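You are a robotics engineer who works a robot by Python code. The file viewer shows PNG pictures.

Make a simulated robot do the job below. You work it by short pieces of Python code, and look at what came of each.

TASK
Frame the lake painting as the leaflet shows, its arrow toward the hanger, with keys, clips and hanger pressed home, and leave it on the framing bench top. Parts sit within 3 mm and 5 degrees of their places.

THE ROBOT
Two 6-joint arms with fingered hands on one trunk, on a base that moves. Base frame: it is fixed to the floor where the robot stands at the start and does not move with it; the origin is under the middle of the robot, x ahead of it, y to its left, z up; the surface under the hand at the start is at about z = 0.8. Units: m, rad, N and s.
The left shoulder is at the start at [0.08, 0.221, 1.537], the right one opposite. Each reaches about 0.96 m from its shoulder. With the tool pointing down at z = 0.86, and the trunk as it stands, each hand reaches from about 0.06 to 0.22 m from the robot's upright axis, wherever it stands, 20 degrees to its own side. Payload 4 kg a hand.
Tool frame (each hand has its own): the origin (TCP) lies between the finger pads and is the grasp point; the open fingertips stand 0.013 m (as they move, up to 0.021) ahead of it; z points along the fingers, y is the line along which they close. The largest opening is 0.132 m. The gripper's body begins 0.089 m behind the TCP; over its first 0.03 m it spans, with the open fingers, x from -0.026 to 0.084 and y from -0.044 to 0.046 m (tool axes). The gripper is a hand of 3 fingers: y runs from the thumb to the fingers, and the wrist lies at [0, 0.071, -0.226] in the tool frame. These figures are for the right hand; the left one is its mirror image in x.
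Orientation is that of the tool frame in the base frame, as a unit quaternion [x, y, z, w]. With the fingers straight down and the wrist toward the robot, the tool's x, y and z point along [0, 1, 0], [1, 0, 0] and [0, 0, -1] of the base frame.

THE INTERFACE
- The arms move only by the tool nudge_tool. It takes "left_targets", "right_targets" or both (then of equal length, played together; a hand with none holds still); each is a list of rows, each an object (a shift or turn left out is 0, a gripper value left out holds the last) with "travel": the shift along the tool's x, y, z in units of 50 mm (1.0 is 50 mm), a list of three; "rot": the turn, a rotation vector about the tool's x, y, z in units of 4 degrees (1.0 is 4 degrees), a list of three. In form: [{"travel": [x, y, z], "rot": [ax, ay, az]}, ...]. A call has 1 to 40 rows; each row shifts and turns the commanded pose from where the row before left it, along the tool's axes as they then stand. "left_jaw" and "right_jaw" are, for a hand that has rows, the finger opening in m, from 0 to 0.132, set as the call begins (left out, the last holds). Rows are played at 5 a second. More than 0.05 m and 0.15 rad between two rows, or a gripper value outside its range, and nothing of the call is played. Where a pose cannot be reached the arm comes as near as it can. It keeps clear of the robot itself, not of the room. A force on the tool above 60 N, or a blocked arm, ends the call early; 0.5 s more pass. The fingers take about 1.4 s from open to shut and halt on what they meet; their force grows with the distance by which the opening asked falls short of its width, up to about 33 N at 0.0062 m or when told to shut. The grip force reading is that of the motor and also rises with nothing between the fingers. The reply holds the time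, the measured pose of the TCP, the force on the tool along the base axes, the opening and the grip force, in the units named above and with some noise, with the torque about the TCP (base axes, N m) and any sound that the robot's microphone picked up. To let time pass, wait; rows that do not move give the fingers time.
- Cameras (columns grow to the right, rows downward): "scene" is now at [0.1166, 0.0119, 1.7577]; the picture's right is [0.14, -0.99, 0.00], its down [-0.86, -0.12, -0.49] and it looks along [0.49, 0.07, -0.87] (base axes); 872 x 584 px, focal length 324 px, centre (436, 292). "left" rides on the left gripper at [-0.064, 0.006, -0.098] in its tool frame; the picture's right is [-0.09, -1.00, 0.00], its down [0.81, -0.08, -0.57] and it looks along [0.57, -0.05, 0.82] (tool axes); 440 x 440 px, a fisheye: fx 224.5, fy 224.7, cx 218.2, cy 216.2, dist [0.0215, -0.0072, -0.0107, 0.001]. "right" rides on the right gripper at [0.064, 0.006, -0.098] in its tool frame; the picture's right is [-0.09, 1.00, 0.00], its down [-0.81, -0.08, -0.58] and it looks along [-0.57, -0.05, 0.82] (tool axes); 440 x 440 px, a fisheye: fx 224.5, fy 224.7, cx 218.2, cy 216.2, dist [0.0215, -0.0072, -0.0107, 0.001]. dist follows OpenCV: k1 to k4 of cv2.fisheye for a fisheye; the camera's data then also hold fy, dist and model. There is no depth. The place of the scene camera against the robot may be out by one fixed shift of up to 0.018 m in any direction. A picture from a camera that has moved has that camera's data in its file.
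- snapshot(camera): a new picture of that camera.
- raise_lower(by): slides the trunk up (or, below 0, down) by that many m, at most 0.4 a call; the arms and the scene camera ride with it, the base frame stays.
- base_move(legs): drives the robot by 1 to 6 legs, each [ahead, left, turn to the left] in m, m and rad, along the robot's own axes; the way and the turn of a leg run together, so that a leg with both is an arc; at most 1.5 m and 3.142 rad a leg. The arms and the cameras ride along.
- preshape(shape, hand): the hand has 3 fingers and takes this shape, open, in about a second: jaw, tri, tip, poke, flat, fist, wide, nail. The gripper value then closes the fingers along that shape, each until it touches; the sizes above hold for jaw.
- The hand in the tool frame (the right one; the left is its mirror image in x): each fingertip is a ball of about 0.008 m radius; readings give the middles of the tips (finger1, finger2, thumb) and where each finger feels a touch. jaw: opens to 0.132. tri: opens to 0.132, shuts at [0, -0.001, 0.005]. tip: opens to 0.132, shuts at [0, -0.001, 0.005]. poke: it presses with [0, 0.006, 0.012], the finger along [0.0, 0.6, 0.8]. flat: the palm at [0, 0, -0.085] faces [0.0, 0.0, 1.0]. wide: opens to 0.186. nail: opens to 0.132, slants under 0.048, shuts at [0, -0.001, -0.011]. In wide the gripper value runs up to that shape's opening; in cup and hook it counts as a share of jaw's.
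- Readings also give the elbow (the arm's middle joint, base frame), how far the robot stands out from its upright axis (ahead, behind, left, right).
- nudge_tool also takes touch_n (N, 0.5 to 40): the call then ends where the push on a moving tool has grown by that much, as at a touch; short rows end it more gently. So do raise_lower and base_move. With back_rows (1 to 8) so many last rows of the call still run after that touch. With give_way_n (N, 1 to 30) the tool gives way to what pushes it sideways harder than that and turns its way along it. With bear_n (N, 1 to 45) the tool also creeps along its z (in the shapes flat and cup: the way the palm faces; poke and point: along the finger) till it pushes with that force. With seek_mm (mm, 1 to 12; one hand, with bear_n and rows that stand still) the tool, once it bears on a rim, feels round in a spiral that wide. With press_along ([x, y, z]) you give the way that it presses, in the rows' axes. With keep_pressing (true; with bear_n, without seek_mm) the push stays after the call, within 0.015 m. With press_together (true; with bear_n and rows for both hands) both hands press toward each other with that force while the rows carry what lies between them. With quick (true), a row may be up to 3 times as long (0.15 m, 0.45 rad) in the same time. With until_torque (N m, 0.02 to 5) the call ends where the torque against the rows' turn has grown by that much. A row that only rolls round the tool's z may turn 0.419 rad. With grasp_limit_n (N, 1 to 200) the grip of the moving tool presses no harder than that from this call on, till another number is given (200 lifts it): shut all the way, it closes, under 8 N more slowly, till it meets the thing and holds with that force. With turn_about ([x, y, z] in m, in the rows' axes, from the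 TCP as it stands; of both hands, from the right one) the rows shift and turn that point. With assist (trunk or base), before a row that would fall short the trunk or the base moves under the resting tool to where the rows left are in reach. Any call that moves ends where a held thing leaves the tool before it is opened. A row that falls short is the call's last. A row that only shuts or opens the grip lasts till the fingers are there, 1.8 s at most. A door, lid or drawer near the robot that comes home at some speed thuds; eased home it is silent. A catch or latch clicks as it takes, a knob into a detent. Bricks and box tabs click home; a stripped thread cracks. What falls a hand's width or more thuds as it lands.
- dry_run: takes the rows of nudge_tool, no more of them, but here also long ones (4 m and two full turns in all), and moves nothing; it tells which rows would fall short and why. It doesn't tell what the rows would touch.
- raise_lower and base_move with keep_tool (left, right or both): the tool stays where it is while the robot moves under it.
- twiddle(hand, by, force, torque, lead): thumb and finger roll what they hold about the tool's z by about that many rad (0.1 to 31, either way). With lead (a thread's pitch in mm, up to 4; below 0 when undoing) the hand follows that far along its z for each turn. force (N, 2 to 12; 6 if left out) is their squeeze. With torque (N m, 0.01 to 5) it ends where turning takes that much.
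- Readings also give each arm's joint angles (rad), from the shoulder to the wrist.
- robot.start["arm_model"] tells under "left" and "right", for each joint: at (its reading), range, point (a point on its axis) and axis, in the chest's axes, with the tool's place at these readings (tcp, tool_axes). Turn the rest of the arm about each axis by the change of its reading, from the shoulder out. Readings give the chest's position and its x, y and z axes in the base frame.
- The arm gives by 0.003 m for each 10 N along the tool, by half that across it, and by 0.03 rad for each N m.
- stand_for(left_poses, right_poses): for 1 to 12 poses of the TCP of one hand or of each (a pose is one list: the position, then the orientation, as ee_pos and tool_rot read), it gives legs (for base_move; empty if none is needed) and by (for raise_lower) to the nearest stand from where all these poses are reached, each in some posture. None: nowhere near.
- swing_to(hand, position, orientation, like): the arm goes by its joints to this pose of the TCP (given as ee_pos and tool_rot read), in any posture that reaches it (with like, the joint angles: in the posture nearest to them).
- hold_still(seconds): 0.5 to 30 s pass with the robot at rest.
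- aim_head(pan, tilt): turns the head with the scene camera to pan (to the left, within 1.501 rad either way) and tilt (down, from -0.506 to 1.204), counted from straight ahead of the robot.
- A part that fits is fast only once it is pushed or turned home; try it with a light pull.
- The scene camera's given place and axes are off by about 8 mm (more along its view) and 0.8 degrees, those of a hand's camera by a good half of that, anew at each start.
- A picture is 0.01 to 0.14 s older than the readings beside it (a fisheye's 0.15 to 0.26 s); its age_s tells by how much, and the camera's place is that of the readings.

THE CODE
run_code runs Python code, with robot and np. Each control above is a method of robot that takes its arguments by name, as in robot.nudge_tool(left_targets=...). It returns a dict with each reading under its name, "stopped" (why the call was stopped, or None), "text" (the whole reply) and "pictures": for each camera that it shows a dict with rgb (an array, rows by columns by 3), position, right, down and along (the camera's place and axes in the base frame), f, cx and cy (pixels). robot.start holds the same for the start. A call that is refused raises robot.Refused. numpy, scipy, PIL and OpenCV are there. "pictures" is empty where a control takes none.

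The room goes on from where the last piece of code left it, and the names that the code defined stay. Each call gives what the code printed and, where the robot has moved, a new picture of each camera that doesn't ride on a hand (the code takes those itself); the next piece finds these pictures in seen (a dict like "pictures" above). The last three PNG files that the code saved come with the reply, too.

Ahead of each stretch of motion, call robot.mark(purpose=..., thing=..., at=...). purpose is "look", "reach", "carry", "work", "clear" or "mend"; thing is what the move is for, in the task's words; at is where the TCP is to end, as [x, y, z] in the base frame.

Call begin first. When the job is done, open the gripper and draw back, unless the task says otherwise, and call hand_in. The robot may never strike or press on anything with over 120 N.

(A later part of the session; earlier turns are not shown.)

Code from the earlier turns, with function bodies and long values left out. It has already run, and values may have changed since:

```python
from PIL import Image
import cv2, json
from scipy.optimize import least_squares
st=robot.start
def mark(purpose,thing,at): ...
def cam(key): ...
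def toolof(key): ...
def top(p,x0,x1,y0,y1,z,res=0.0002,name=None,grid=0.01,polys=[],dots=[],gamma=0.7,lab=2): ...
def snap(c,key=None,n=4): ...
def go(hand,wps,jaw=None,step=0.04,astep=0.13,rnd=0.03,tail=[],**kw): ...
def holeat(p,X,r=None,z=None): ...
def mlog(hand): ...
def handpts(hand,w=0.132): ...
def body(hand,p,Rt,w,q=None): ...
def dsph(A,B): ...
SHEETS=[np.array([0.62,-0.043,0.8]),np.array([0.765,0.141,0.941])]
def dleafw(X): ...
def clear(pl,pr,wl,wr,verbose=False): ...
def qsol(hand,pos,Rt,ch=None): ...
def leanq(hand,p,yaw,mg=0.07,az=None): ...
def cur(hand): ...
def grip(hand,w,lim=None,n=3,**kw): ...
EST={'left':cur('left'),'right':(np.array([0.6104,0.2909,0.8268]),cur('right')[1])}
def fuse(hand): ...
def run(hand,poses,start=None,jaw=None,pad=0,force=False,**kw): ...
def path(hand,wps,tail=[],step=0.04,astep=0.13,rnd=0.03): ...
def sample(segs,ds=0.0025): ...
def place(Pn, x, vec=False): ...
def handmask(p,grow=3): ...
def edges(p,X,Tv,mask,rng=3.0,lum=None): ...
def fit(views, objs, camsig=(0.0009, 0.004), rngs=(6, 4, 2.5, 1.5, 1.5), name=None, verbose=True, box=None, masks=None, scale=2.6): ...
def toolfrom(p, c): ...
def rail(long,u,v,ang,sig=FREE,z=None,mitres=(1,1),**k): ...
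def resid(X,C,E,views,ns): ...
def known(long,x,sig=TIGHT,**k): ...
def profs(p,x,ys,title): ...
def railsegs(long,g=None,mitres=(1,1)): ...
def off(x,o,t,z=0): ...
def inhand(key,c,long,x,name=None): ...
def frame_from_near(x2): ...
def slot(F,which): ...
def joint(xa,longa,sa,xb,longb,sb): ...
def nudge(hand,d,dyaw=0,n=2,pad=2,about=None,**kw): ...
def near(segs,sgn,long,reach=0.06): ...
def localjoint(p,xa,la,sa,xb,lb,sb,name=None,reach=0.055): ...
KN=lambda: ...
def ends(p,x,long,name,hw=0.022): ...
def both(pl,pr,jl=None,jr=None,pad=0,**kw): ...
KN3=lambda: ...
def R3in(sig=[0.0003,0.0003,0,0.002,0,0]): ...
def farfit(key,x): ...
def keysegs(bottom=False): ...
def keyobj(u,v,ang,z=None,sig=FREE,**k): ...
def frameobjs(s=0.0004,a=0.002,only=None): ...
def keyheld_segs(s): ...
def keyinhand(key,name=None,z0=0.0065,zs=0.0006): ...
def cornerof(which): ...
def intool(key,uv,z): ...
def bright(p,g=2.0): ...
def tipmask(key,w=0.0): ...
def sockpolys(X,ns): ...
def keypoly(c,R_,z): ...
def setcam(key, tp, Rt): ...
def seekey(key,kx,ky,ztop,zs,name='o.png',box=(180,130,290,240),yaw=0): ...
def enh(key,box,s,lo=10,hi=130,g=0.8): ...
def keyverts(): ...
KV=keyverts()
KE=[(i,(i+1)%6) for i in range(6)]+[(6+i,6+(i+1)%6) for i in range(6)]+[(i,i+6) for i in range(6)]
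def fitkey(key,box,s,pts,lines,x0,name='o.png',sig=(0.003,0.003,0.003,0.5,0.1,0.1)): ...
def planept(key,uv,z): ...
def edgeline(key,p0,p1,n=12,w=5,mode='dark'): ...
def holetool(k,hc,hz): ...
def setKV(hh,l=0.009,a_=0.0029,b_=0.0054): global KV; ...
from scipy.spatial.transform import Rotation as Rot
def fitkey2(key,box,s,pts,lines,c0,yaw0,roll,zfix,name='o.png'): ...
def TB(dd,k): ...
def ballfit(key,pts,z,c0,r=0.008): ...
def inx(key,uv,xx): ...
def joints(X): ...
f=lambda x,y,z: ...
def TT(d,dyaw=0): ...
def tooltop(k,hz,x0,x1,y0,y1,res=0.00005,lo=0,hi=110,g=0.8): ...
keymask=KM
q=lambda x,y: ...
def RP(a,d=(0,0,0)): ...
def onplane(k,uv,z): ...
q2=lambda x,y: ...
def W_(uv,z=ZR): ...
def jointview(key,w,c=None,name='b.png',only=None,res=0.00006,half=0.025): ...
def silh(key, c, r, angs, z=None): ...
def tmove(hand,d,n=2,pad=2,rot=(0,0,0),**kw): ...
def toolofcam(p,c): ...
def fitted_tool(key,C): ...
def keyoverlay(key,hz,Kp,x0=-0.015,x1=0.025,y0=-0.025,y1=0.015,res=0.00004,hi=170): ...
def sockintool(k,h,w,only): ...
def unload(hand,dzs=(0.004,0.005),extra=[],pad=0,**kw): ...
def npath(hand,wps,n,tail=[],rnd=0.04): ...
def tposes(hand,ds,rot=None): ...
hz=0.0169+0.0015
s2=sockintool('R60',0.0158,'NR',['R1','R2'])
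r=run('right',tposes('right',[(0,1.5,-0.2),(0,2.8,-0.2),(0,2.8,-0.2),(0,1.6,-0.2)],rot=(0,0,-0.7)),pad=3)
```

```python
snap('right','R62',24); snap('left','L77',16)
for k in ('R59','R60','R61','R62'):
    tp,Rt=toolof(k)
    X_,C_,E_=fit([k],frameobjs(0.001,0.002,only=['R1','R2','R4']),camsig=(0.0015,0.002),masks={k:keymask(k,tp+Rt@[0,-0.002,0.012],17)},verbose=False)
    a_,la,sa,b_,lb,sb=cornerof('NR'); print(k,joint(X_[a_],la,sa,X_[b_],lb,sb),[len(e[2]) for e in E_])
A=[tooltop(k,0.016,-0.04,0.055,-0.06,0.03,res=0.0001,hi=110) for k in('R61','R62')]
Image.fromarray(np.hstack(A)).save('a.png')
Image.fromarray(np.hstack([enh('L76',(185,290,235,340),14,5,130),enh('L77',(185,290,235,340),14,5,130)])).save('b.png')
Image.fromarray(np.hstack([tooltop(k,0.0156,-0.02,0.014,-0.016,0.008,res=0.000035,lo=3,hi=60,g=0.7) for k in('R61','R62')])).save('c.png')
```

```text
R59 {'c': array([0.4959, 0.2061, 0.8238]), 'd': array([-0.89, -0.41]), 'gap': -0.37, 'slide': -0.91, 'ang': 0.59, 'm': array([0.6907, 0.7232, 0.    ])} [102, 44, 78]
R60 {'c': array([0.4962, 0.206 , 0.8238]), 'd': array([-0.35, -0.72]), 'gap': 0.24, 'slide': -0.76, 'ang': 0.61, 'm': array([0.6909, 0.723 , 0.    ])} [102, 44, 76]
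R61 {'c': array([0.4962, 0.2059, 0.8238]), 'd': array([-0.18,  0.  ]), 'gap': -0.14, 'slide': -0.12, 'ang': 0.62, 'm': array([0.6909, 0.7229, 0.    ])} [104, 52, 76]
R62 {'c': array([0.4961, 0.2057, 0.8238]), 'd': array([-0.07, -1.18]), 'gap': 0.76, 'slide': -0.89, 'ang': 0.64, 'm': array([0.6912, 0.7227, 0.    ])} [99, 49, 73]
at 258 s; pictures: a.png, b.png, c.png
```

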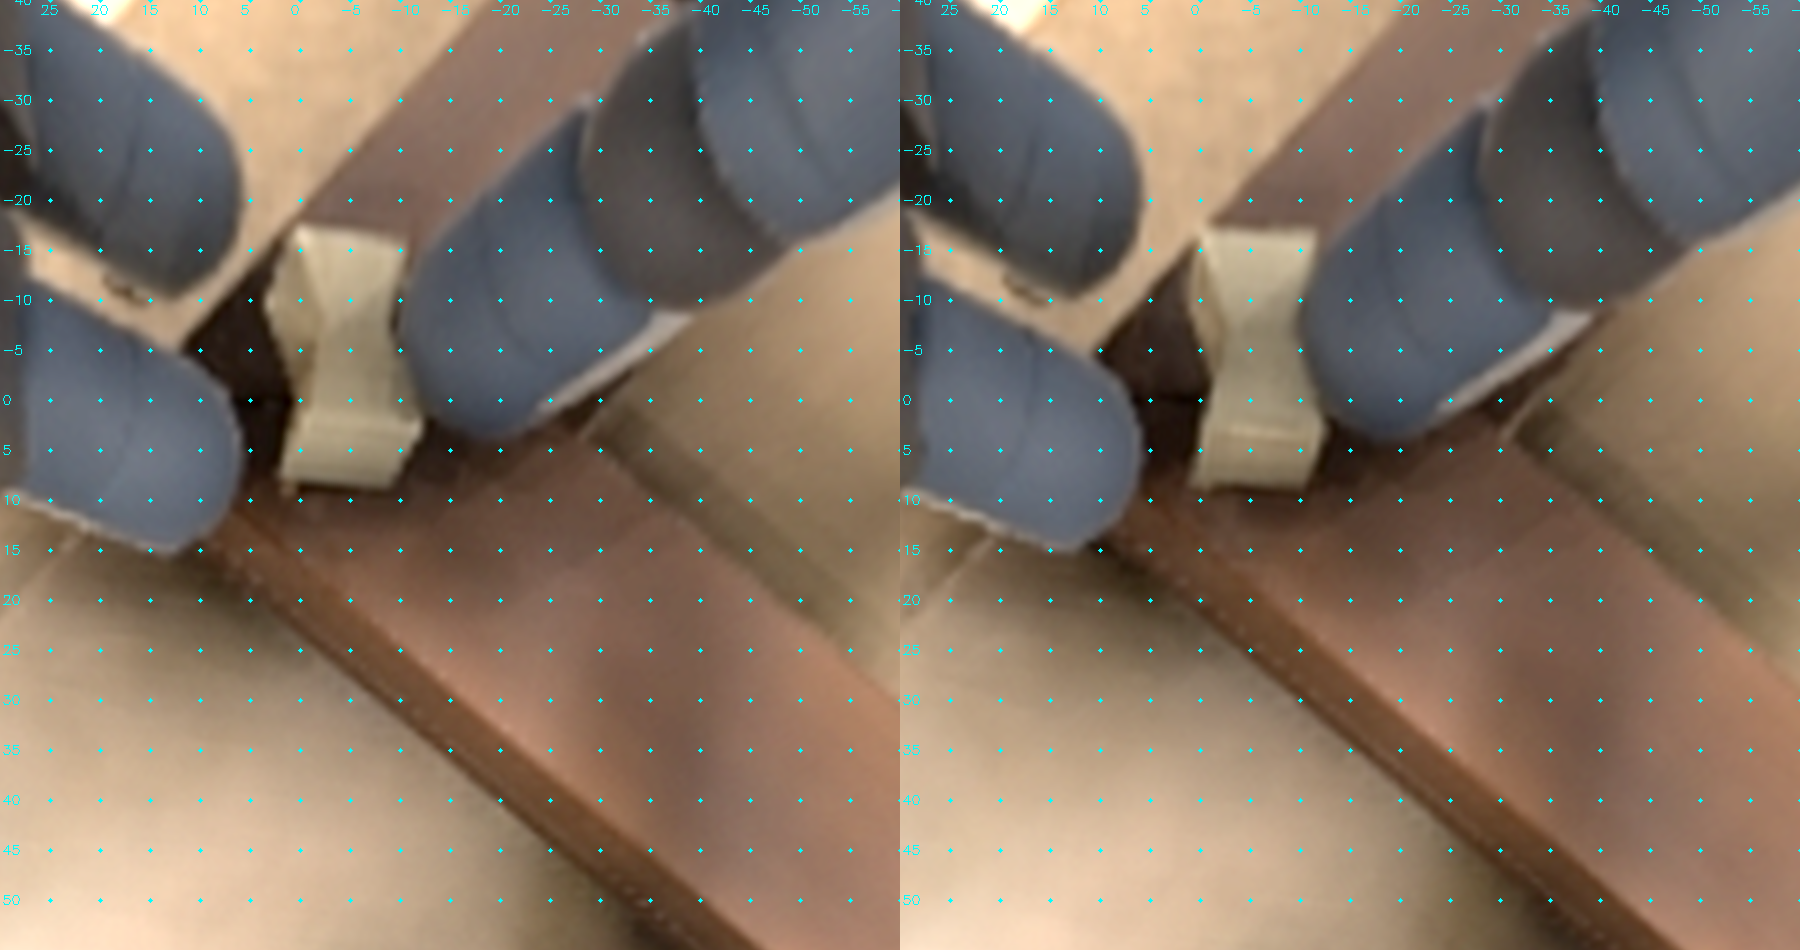

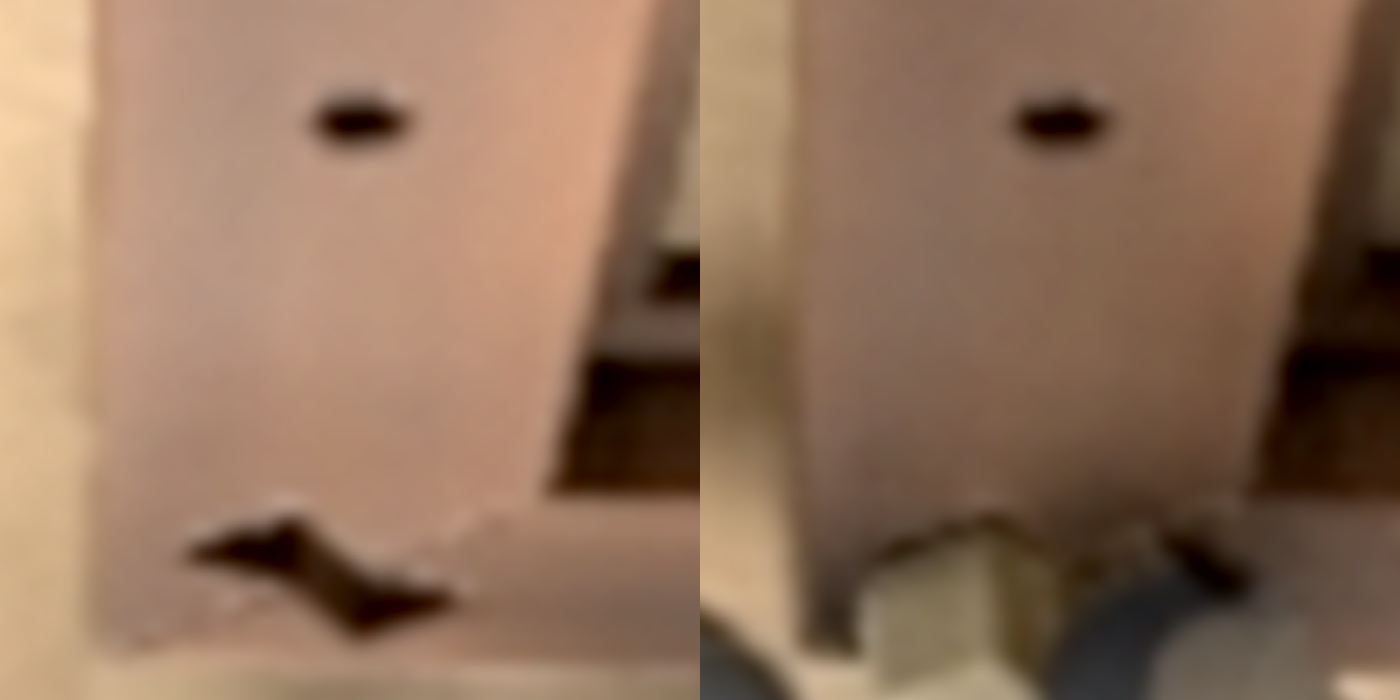

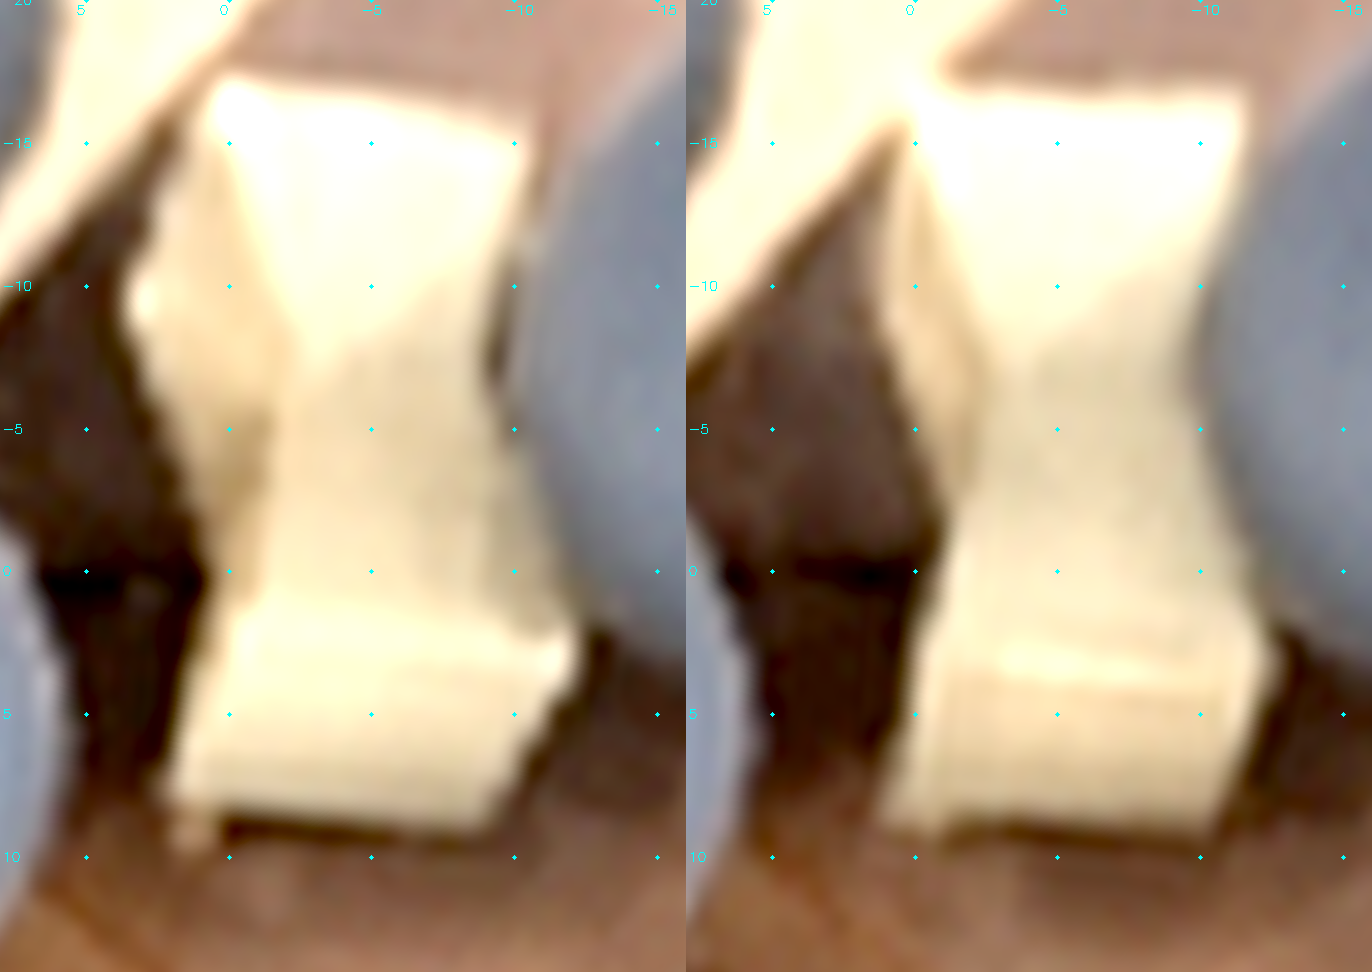

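```python
mark('mend','bow-tie key',EST['right'][0])
r=run('right',tposes('right',[(-0.2,-1.5,0.1)]),pad=2)
snap('right','R63',6); sockintool('R63',0.016,'NR',['R1','R2'])
r=grip('right',0.002,lim=3,n=2)
snap('right','R64',16)
Image.fromarray(np.hstack([tooltop(k,0.0156,-0.02,0.014,-0.016,0.008,res=0.000035,lo=3,hi=100,g=0.7) for k in('R63','R64')])).save('c.png')
sockintool('R64',0.016,'NR',['R1','R2'])
```

```text
t 259.1 stopped None rows 3 margin 0.029
right pos [0.4934 0.2025 0.8415] yaw -137.35 z [-0.024   0.0279 -0.9993] F [-0.5  0.2  0.3] T [ 0.01 -0.    0.01] w 0.0124 g 0.0 q [-0.63 -0.25  1.74  0.14 -0.81  2.98]
   fused [0.4936 0.2021 0.8407] err mm [0.6 0.1 0.6] deg [-0.02  0.04  0.08]
R63 free z [ 0.83 -3.96 13.74] at h [-0.44 -4.16 16.  ] yaw 3.76
t 260.1 stopped None
  | left_touch: [[-0.0123, 0.0142, 0.0056], [0.0109, 0.0138, 0.0054], [-0.0003, -0.0142, 0.0025]]
  | right_touch: [[0.0095, 0.0056, 0.0057], [-0.009, 0.0044, 0.0057], [-0.0014, -0.004, 0.0052]]
right pos [0.4935 0.2025 0.8416] yaw -137.35 z [-0.024   0.0279 -0.9993] F [-0.  -0.2  0.1] T [ 0.02 -0.01 -0.02] w 0.0069 g 3.0 q [-0.63 -0.25  1.74  0.14 -0.81  2.98]
   tips [[0.0119, 0.0126, 0.0056], [-0.0112, 0.0106, 0.0048], [0.0002, -0.011, 0.0039]]
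R64 free z [ 0.51 -3.34 14.3 ] at h [-0.45 -3.48 16.  ] yaw 3.75
at 260 s; pictures: scene, c.png
```

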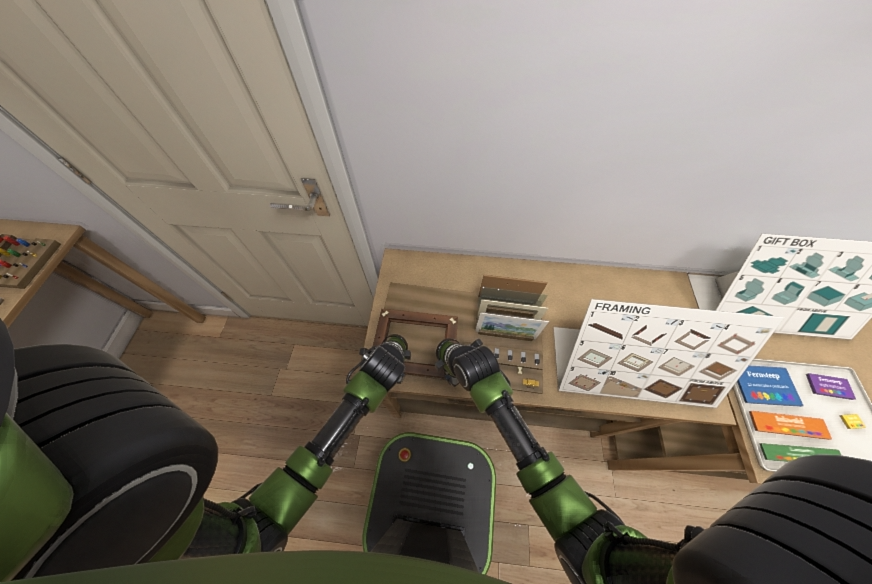

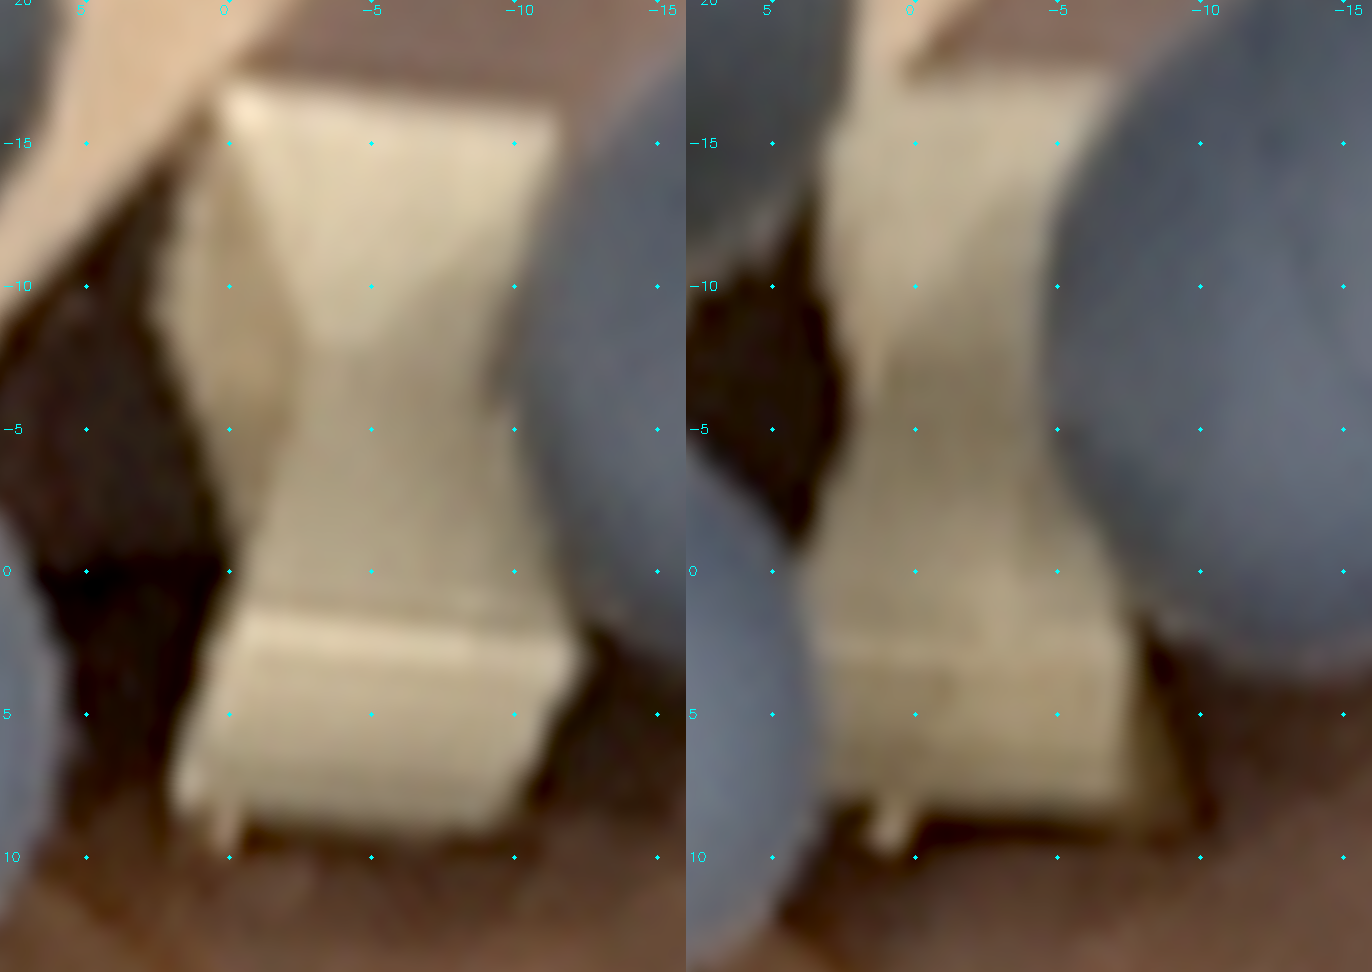

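```python
def fitkey3(key,hz,pts,lines,x0,win=(-0.02,0.014,-0.016,0.008),res=0.000035,sig=(0.003,0.003,0.0006,0.3,0.05,0.2),hi=100,name='a.png',ox=0):
    # points given as pixels of the tooltop picture at height hz
    o=np.array([0.064 if key[0]=='R' else -0.064,0.006,-0.098]); tp,Rt=toolof(key); o=Rt.T@(cam(key)['position']-tp)
    def uv(x):
        P=x[:3]+Rot.from_rotvec(x[3:]).apply(KV); Q=o+(P-o)*((hz-o[2])/(P[:,2]-o[2]))[:,None]
        return np.c_[(win[3]-Q[:,1])/res+ox,(Q[:,0]-win[0])/res]
    def f(x):
        U=uv(x); r=[]
        for i,q in pts: r+=list((U[i]-q)/7)
        for (i,j),qs in lines:
            d=(U[j]-U[i]); d/=np.linalg.norm(d)
            for q in qs: r.append(((q[0]-U[i][0])*d[1]-(q[1]-U[i][1])*d[0])/6)
        return np.r_[r,(x-x0)/np.array(sig)]
    sol=least_squares(f,np.array(x0,float),x_scale=[1e-3]*3+[0.1]*3); x=sol.x
    foot=x[:3]+Rot.from_rotvec(x[3:]).apply([0,0,0.0055])
    print('centre',(x[:3]*1e3).round(2),'rot',np.degrees(x[3:]).round(1),'foot',(foot*1e3).round(2),'res',sol.fun.round(1))
    im=tooltop(key,hz,*win,res=res,lo=3,hi=hi,g=0.7); U=uv(x)-[ox,0]
    for i,j in KE: cv2.line(im,tuple(U[i].round().astype(int).tolist()),tuple(U[j].round().astype(int).tolist()),(0,255,0),1,cv2.LINE_AA)
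    Image.fromarray(im).save(name); return x,foot
KV0=KV.copy(); KV=KV*np.array([1,0.975,1])
x,foot=fitkey3('R64',0.0156,[(2,np.array((1136,640))),(8,np.array((1122,808)))],[((2,3),[(850,625),(1000,632)]),((8,9),[(850,798),(1000,803)]),((0,5),[(940,85),(1080,75)]),((3,4),[(812,545),(838,460)]),((10,11),[(822,290),(842,380)])],[-0.001,-0.002,0.0098,0,0,0.03],ox=686)
```

```text
centre [-0.9  -1.68 10.46] rot [2.8 3.1 2.7] foot [-0.59 -1.94 15.94] res [-0.1 -0.9 -0.6  0.3 -0.6  0.1 -1.1 -0.7  1.8 -0.1  0.   0.4  0.   0.2  0.   0.1  1.1  0.2  1.1  0.1]
at 260 s; pictures: a.png
```

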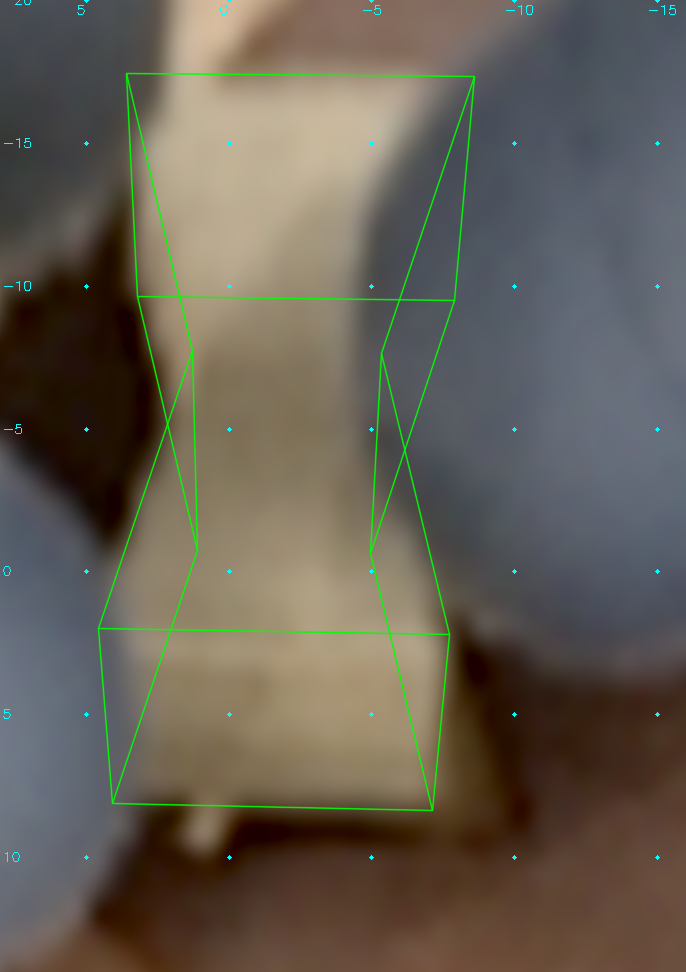

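```python
def aboutmove(hand,kc,d,dz,fr=(0.5,1),rot=None):
    p,Rt=EST[hand]; kc=np.array(kc)*1e-3; out=[]
    for f in fr:
        R2_=Rt@Rot.from_rotvec(np.radians(np.array(rot if rot is not None else (0,0,dz))*f)).as_matrix()
        out.append((p+Rt@(kc+np.array([d[0]*f,d[1]*f,d[2]])*1e-3)-R2_@kc,R2_))
    return out
r=run('right',aboutmove('right',(-0.6,-1.94,16),(0.5,-1.6,-0.5),-6.4),pad=4)
snap('right','R65',16)
Image.fromarray(np.hstack([tooltop(k,0.0156,-0.02,0.014,-0.016,0.008,res=0.000035,lo=3,hi=100,g=0.7) for k in('R64','R65')])).save('c.png')
sockintool('R65',0.0165,'NR',['R1','R2'])
```

```text
t 261.4 stopped None rows 6 margin 0.126
  | right_touch: [[0.0086, 0.0066, 0.0065], [-0.0085, 0.0049, 0.0061], [-0.0008, -0.0036, 0.0047]]
right pos [0.496  0.2032 0.8412] yaw -130.94 z [-0.0267  0.0336 -0.9991] F [ 0.2  0.4 -0.3] T [-0.01  0.01  0.01] w 0.0069 g 3.3 q [-0.6  -0.24  1.74  0.27 -0.83  2.78]
   fused [0.4953 0.2027 0.8405] err mm [ 0.6  0.1 -0.1] deg [0.29 0.18 0.05]
R65 free z [-0.33 -1.81 14.28] at h [-1.6  -1.97 16.5 ] yaw -2.75
at 261 s; pictures: scene, c.png
```

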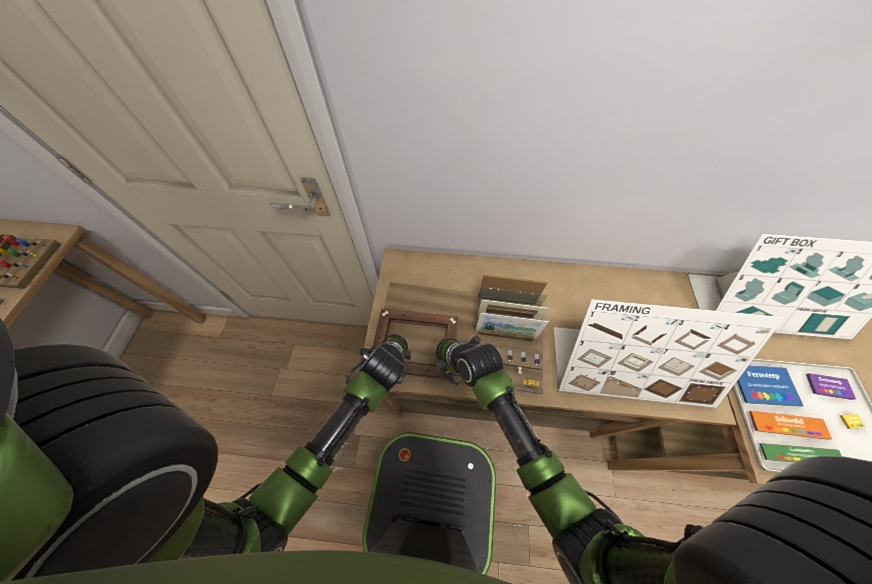

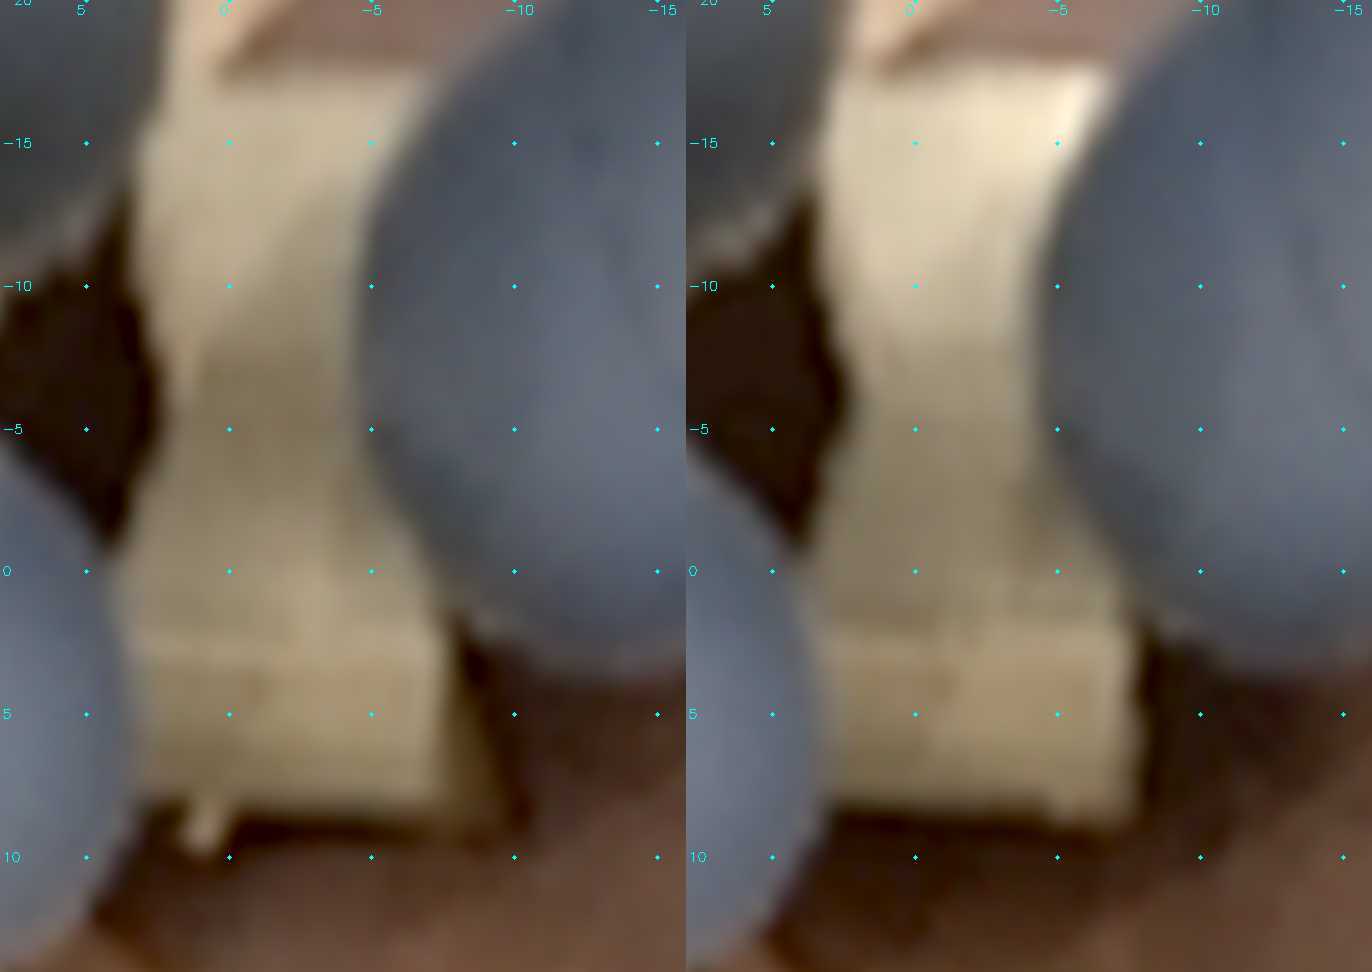

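```python
r=run('right',tposes('right',[(-0.3,-0.2,0.9)]),pad=3,touch_n=1.5)
snap('right','R66',8); s2=sockintool('R66',0.0155,'NR',['R1','R2']); print(st['right_mean force'])
if np.hypot(s2[0]+0.0009,s2[1]+0.0018)<0.0007:
    r=grip('right',0.014,n=3)
snap('right','R67',12)
Image.fromarray(np.hstack([tooltop(k,0.0156,-0.02,0.014,-0.016,0.008,res=0.000035,lo=3,hi=100,g=0.7) for k in('R66','R67')])).save('c.png')
```

```text
t 262.4 stopped None rows 4 margin 0.226
  | right_touch: [[0.0085, 0.0059, 0.0054], [-0.0088, 0.005, 0.0052], [-0.0006, -0.0032, 0.0047]]
right pos [0.4938 0.203  0.8388] yaw -130.94 z [-0.0267  0.0336 -0.9991] F [ 0.2 -0.5  0.1] T [0.   0.03 0.  ] w 0.007 g 2.9 q [-0.6  -0.24  1.74  0.27 -0.83  2.78]
   fused [0.4934 0.2022 0.8387] err mm [-1.2 -0.8 -1.1] deg [ 0.01  0.06 -0.02]
R66 free z [ 0.35 -2.34 13.07] at h [-1.04 -2.52 15.5 ] yaw -2.74
[-0.32, 0.0, -0.22]
at 262 s; pictures: scene, c.png
```

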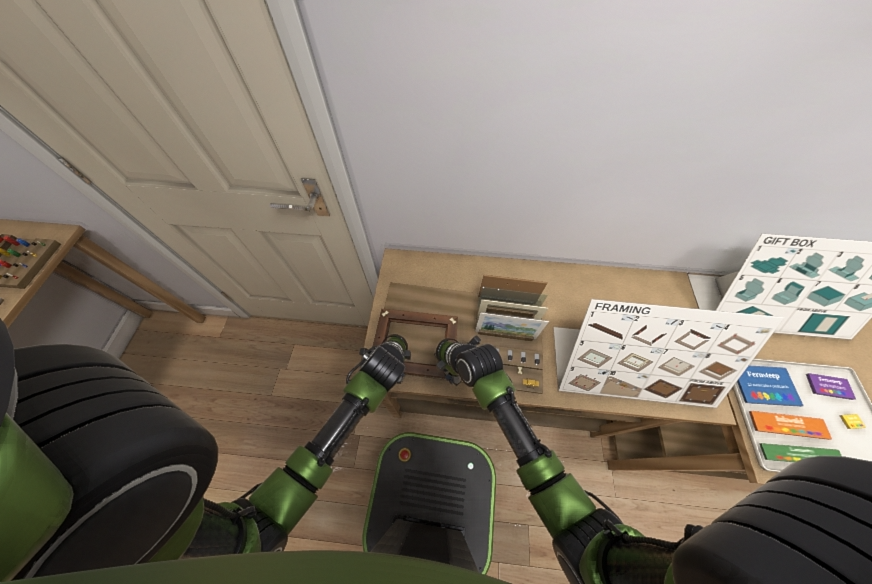

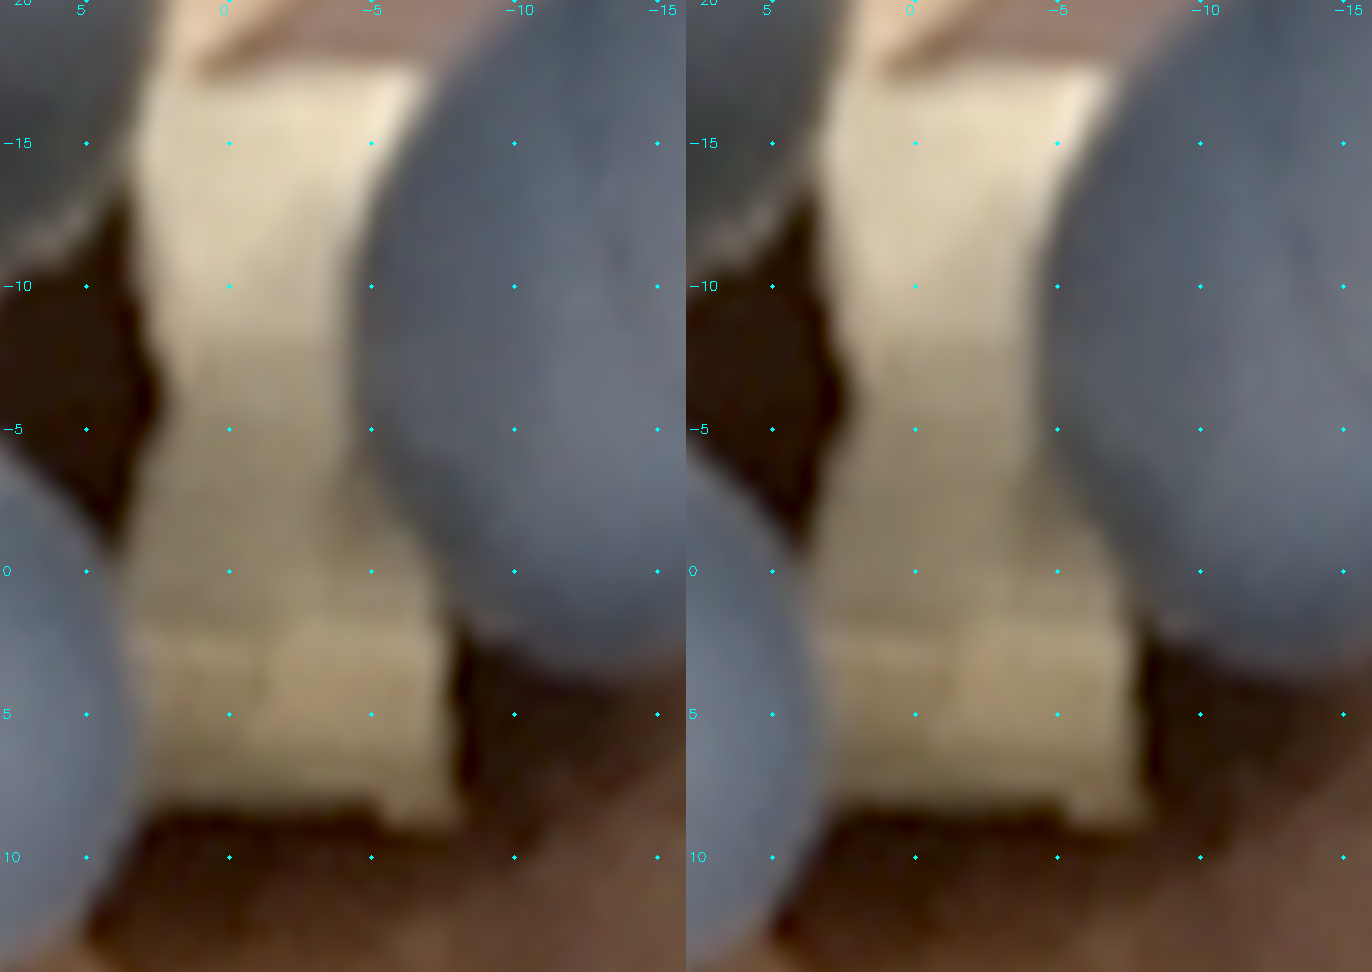

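```python
r=run('right',tposes('right',[(0.15,-0.4,0.1)]),pad=3)
snap('right','R68',8); s2=sockintool('R68',0.0154,'NR',['R1','R2']); print(st['right_mean force'])
if np.hypot(s2[0]+0.0010,s2[1]+0.0019)<0.0005:
    r=grip('right',0.014,n=3)
snap('right','R69',12)
Image.fromarray(np.hstack([tooltop(k,0.0156,-0.02,0.014,-0.016,0.008,res=0.000035,lo=3,hi=100,g=0.7) for k in('R68','R69')])).save('c.png')
```

```text
t 263.3 stopped None rows 4 margin 0.226
  | right_touch: [[0.009, 0.0053, 0.006], [-0.009, 0.0051, 0.0065], [-0.0011, -0.0041, 0.0054]]
right pos [0.4939 0.203  0.8389] yaw -130.94 z [-0.0267  0.0336 -0.9991] F [ 0.2  0.1 -0.5] T [-0.02  0.01  0.05] w 0.007 g 2.7 q [-0.6  -0.24  1.74  0.27 -0.83  2.78]
   fused [0.4935 0.2022 0.8388] err mm [-1.5 -1.  -0.9] deg [ 0. -0. -0.]
R68 free z [ 0.3  -2.22 13.15] at h [-0.99 -2.38 15.4 ] yaw -2.75
[-0.12, -0.11, 0.21]
t 264.7 stopped None
  | left_touch: [[-0.0118, 0.0142, 0.005], [0.0114, 0.0139, 0.005], [0.0004, -0.0138, 0.003]]
right pos [0.4939 0.203  0.8389] yaw -130.94 z [-0.0267  0.0336 -0.9991] F [0.4 0.1 0.6] T [ 0.03  0.01 -0.01] w 0.0138 g 0.0 q [-0.6  -0.24  1.74  0.27 -0.83  2.78]
   tips [[0.0113, 0.0151, 0.0053], [-0.0121, 0.0143, 0.0048], [-0.0003, -0.016, 0.0038]]
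at 265 s; pictures: scene, c.png
```

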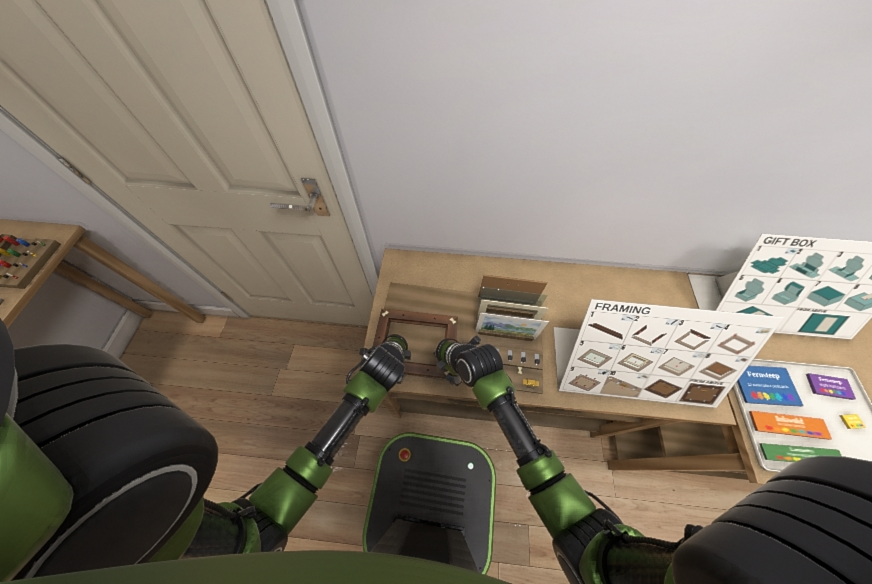

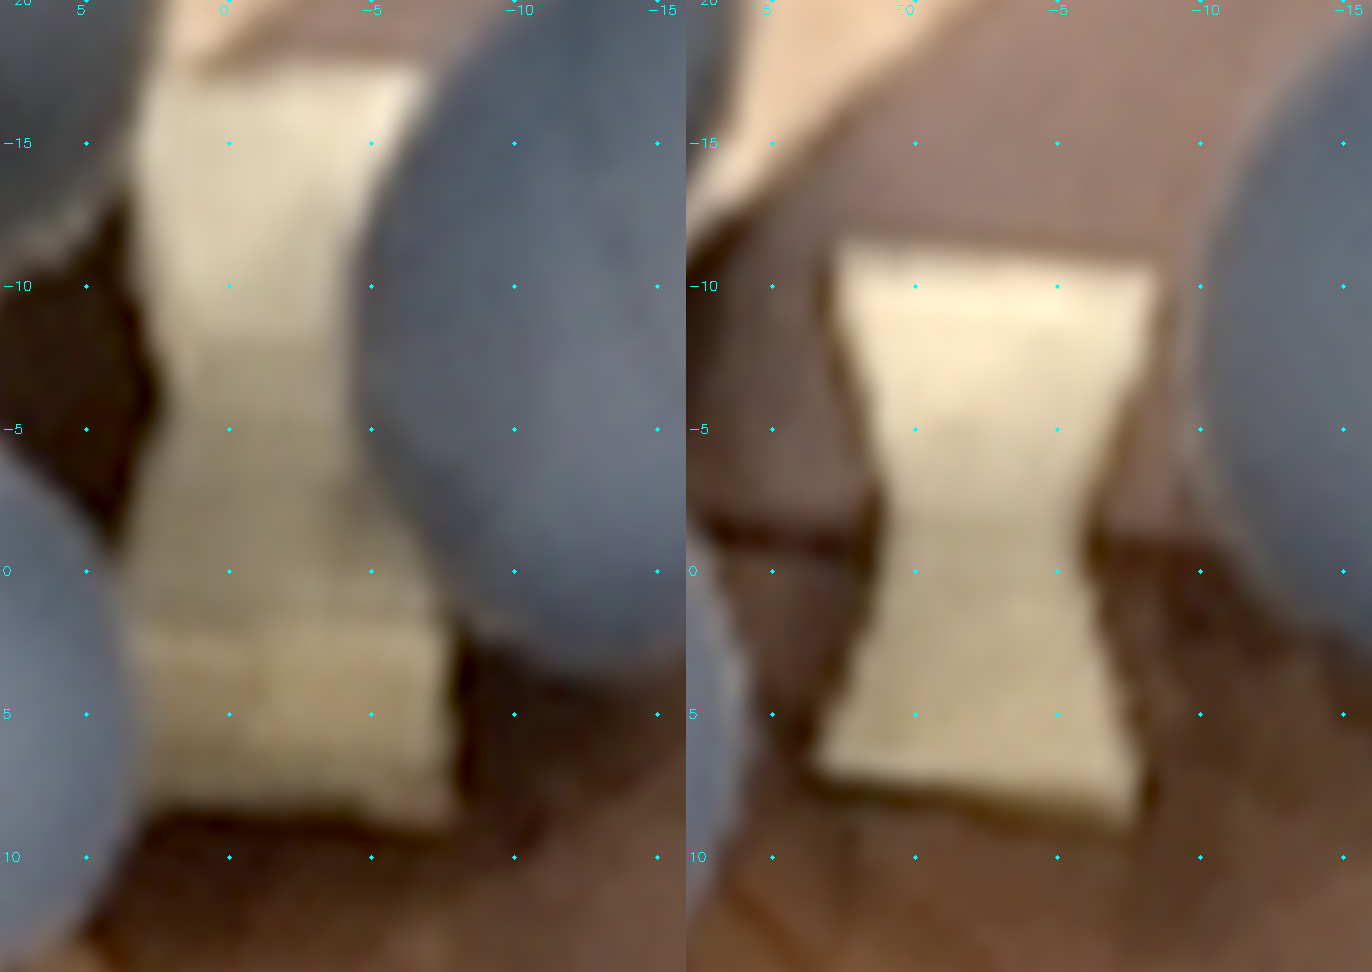

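```python
p,Rt=EST['right']
mark('work','bow-tie key',p+Rt@[-0.0007,0.015,0])
r=run('right',tposes('right',[(0,2,-3),(-0.7,15,-3),(-0.7,15,-1.8)]),pad=1)
snap('right','R70',4); sockintool('R70',0.017,'NR',['R1','R2'])
r=run('right',[EST['right']]*9,bear_n=22)
snap('right','R71',6); snap('left','L78',10)
Image.fromarray(np.hstack([tooltop(k,0.0155,-0.025,0.02,-0.035,0.005,res=0.00006,hi=110) for k in('R70','R71')])).save('a.png')
XL,CL,JL=jointview('L78','NL',name='b.png')
```

```text
t 265.7 stopped None rows 4 margin 0.226
right pos [0.4841 0.1917 0.8409] yaw -130.94 z [-0.0236  0.0257 -0.9994] F [-0.6 -0.1 -0.4] T [-0.03  0.   -0.02] w 0.0138 g 0.1 q [-0.6  -0.28  1.77  0.27 -0.83  2.78]
   fused [0.4841 0.1918 0.8409] err mm [-0.5 -0.5 -0.5] deg [-0.44 -0.18 -0.03]
R70 free z [  1.26 -16.59  15.56] at h [  0.47 -16.88  17.  ] yaw -2.68
t 268.1 stopped None rows 9 margin 0.231
  | right_touch: [-, -, [0.0031, -0.0153, 0.0149]]
  | heard: snap
right pos [0.485  0.1941 0.8371] yaw -130.70 z [-0.0089  0.0345 -0.9994] F [-3.6 -3.7 24. ] T [ 0.16 -0.25 -0.05] w 0.0129 g 0.1 q [-0.6  -0.28  1.75  0.27 -0.8   2.77]
   fused [0.4853 0.1937 0.8369] err mm [ 0.7  1.5 -4.4] deg [ 0.52 -0.91  0.15]
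 cam L78 d mm [ 0.37  0.52 -3.44] deg [-0.47  0.2  -0.02]
  R2 [0.4921 0.3096 0.8238] yaw 181.53  n 178 mad 0.47
  R3 [0.5693 0.4178 0.8238] yaw 90.70  n 101 mad 0.21
NL {'c': array([0.4903, 0.4147, 0.8238]), 'd': array([0.27, 2.42]), 'gap': 1.92, 'slide': -1.47, 'ang': -0.83, 'm': array([ 0.7208, -0.6932,  0.    ])}
at 268 s; pictures: scene, a.png, b.png
```

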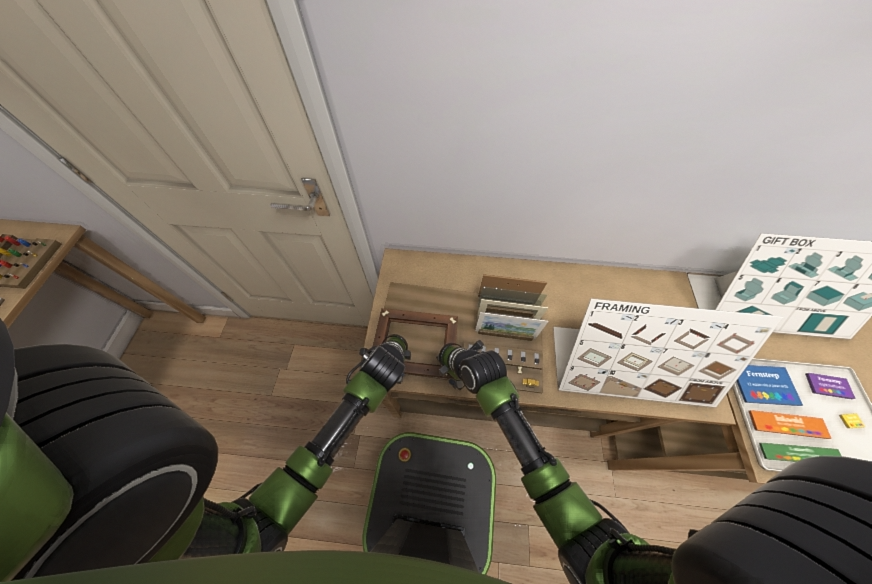

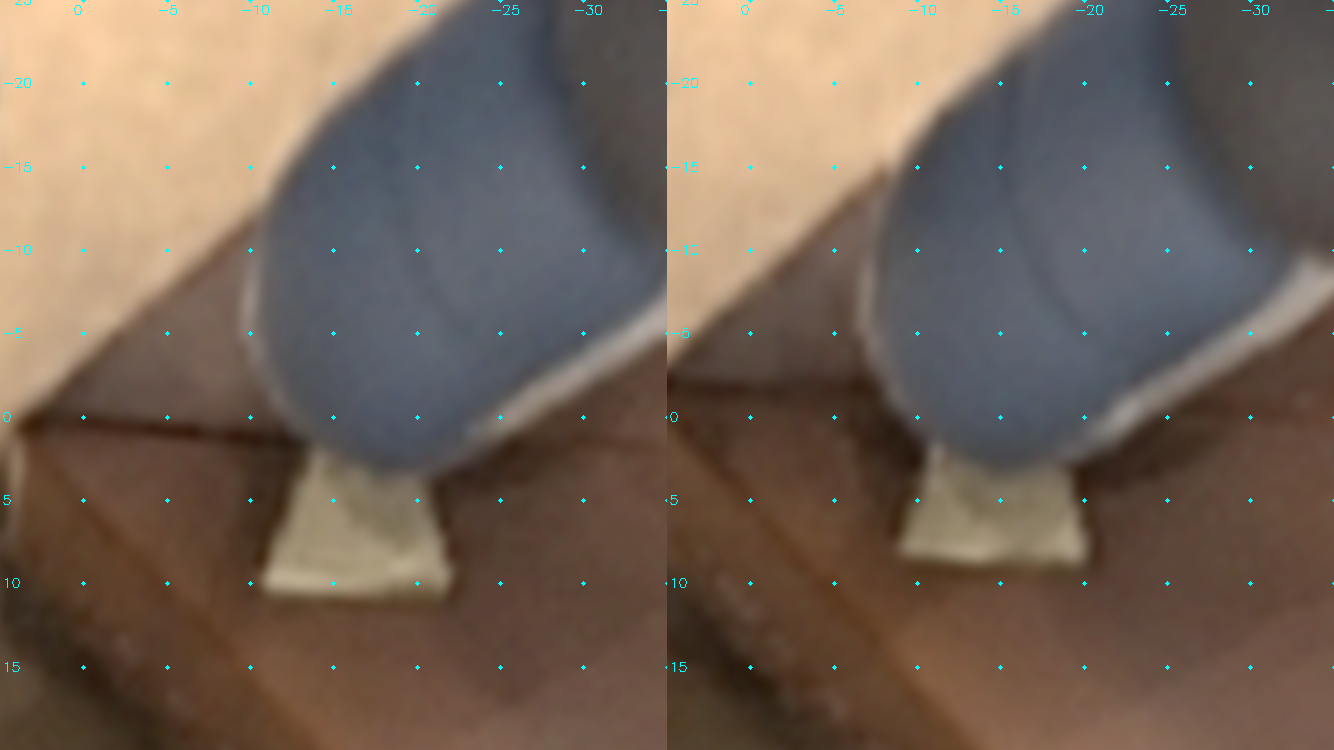

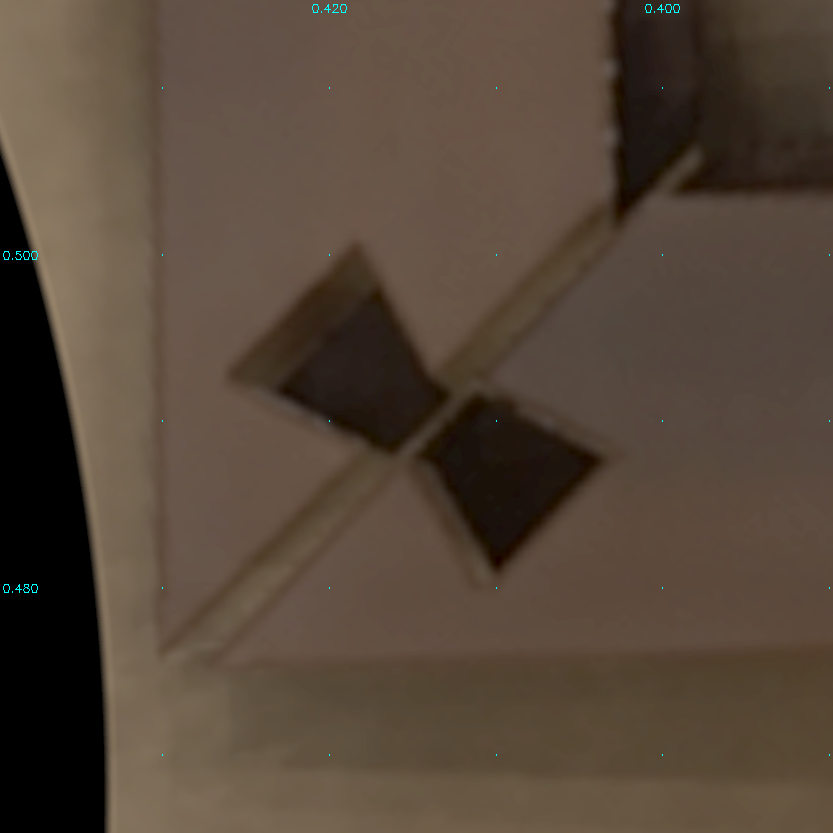

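```python
a=top(cam('R38'),0.47,0.60,-0.07,0.07,0.8175,res=0.00017,gamma=0.6)
b=top(cam('R54'),0.47,0.60,-0.07,0.07,0.8175,res=0.00017,gamma=0.6)
Image.fromarray(np.hstack([a,b])).save('a.png')
Image.fromarray(np.hstack([enh('R38',(355,105,435,205),9,10,150),enh('R39',(355,105,435,205),9,10,150)])).save('b.png')
print(SHEETS)
```

```text
[array([ 0.62 , -0.043,  0.8  ]), array([0.765, 0.141, 0.941])]
at 268 s; pictures: a.png, b.png
```

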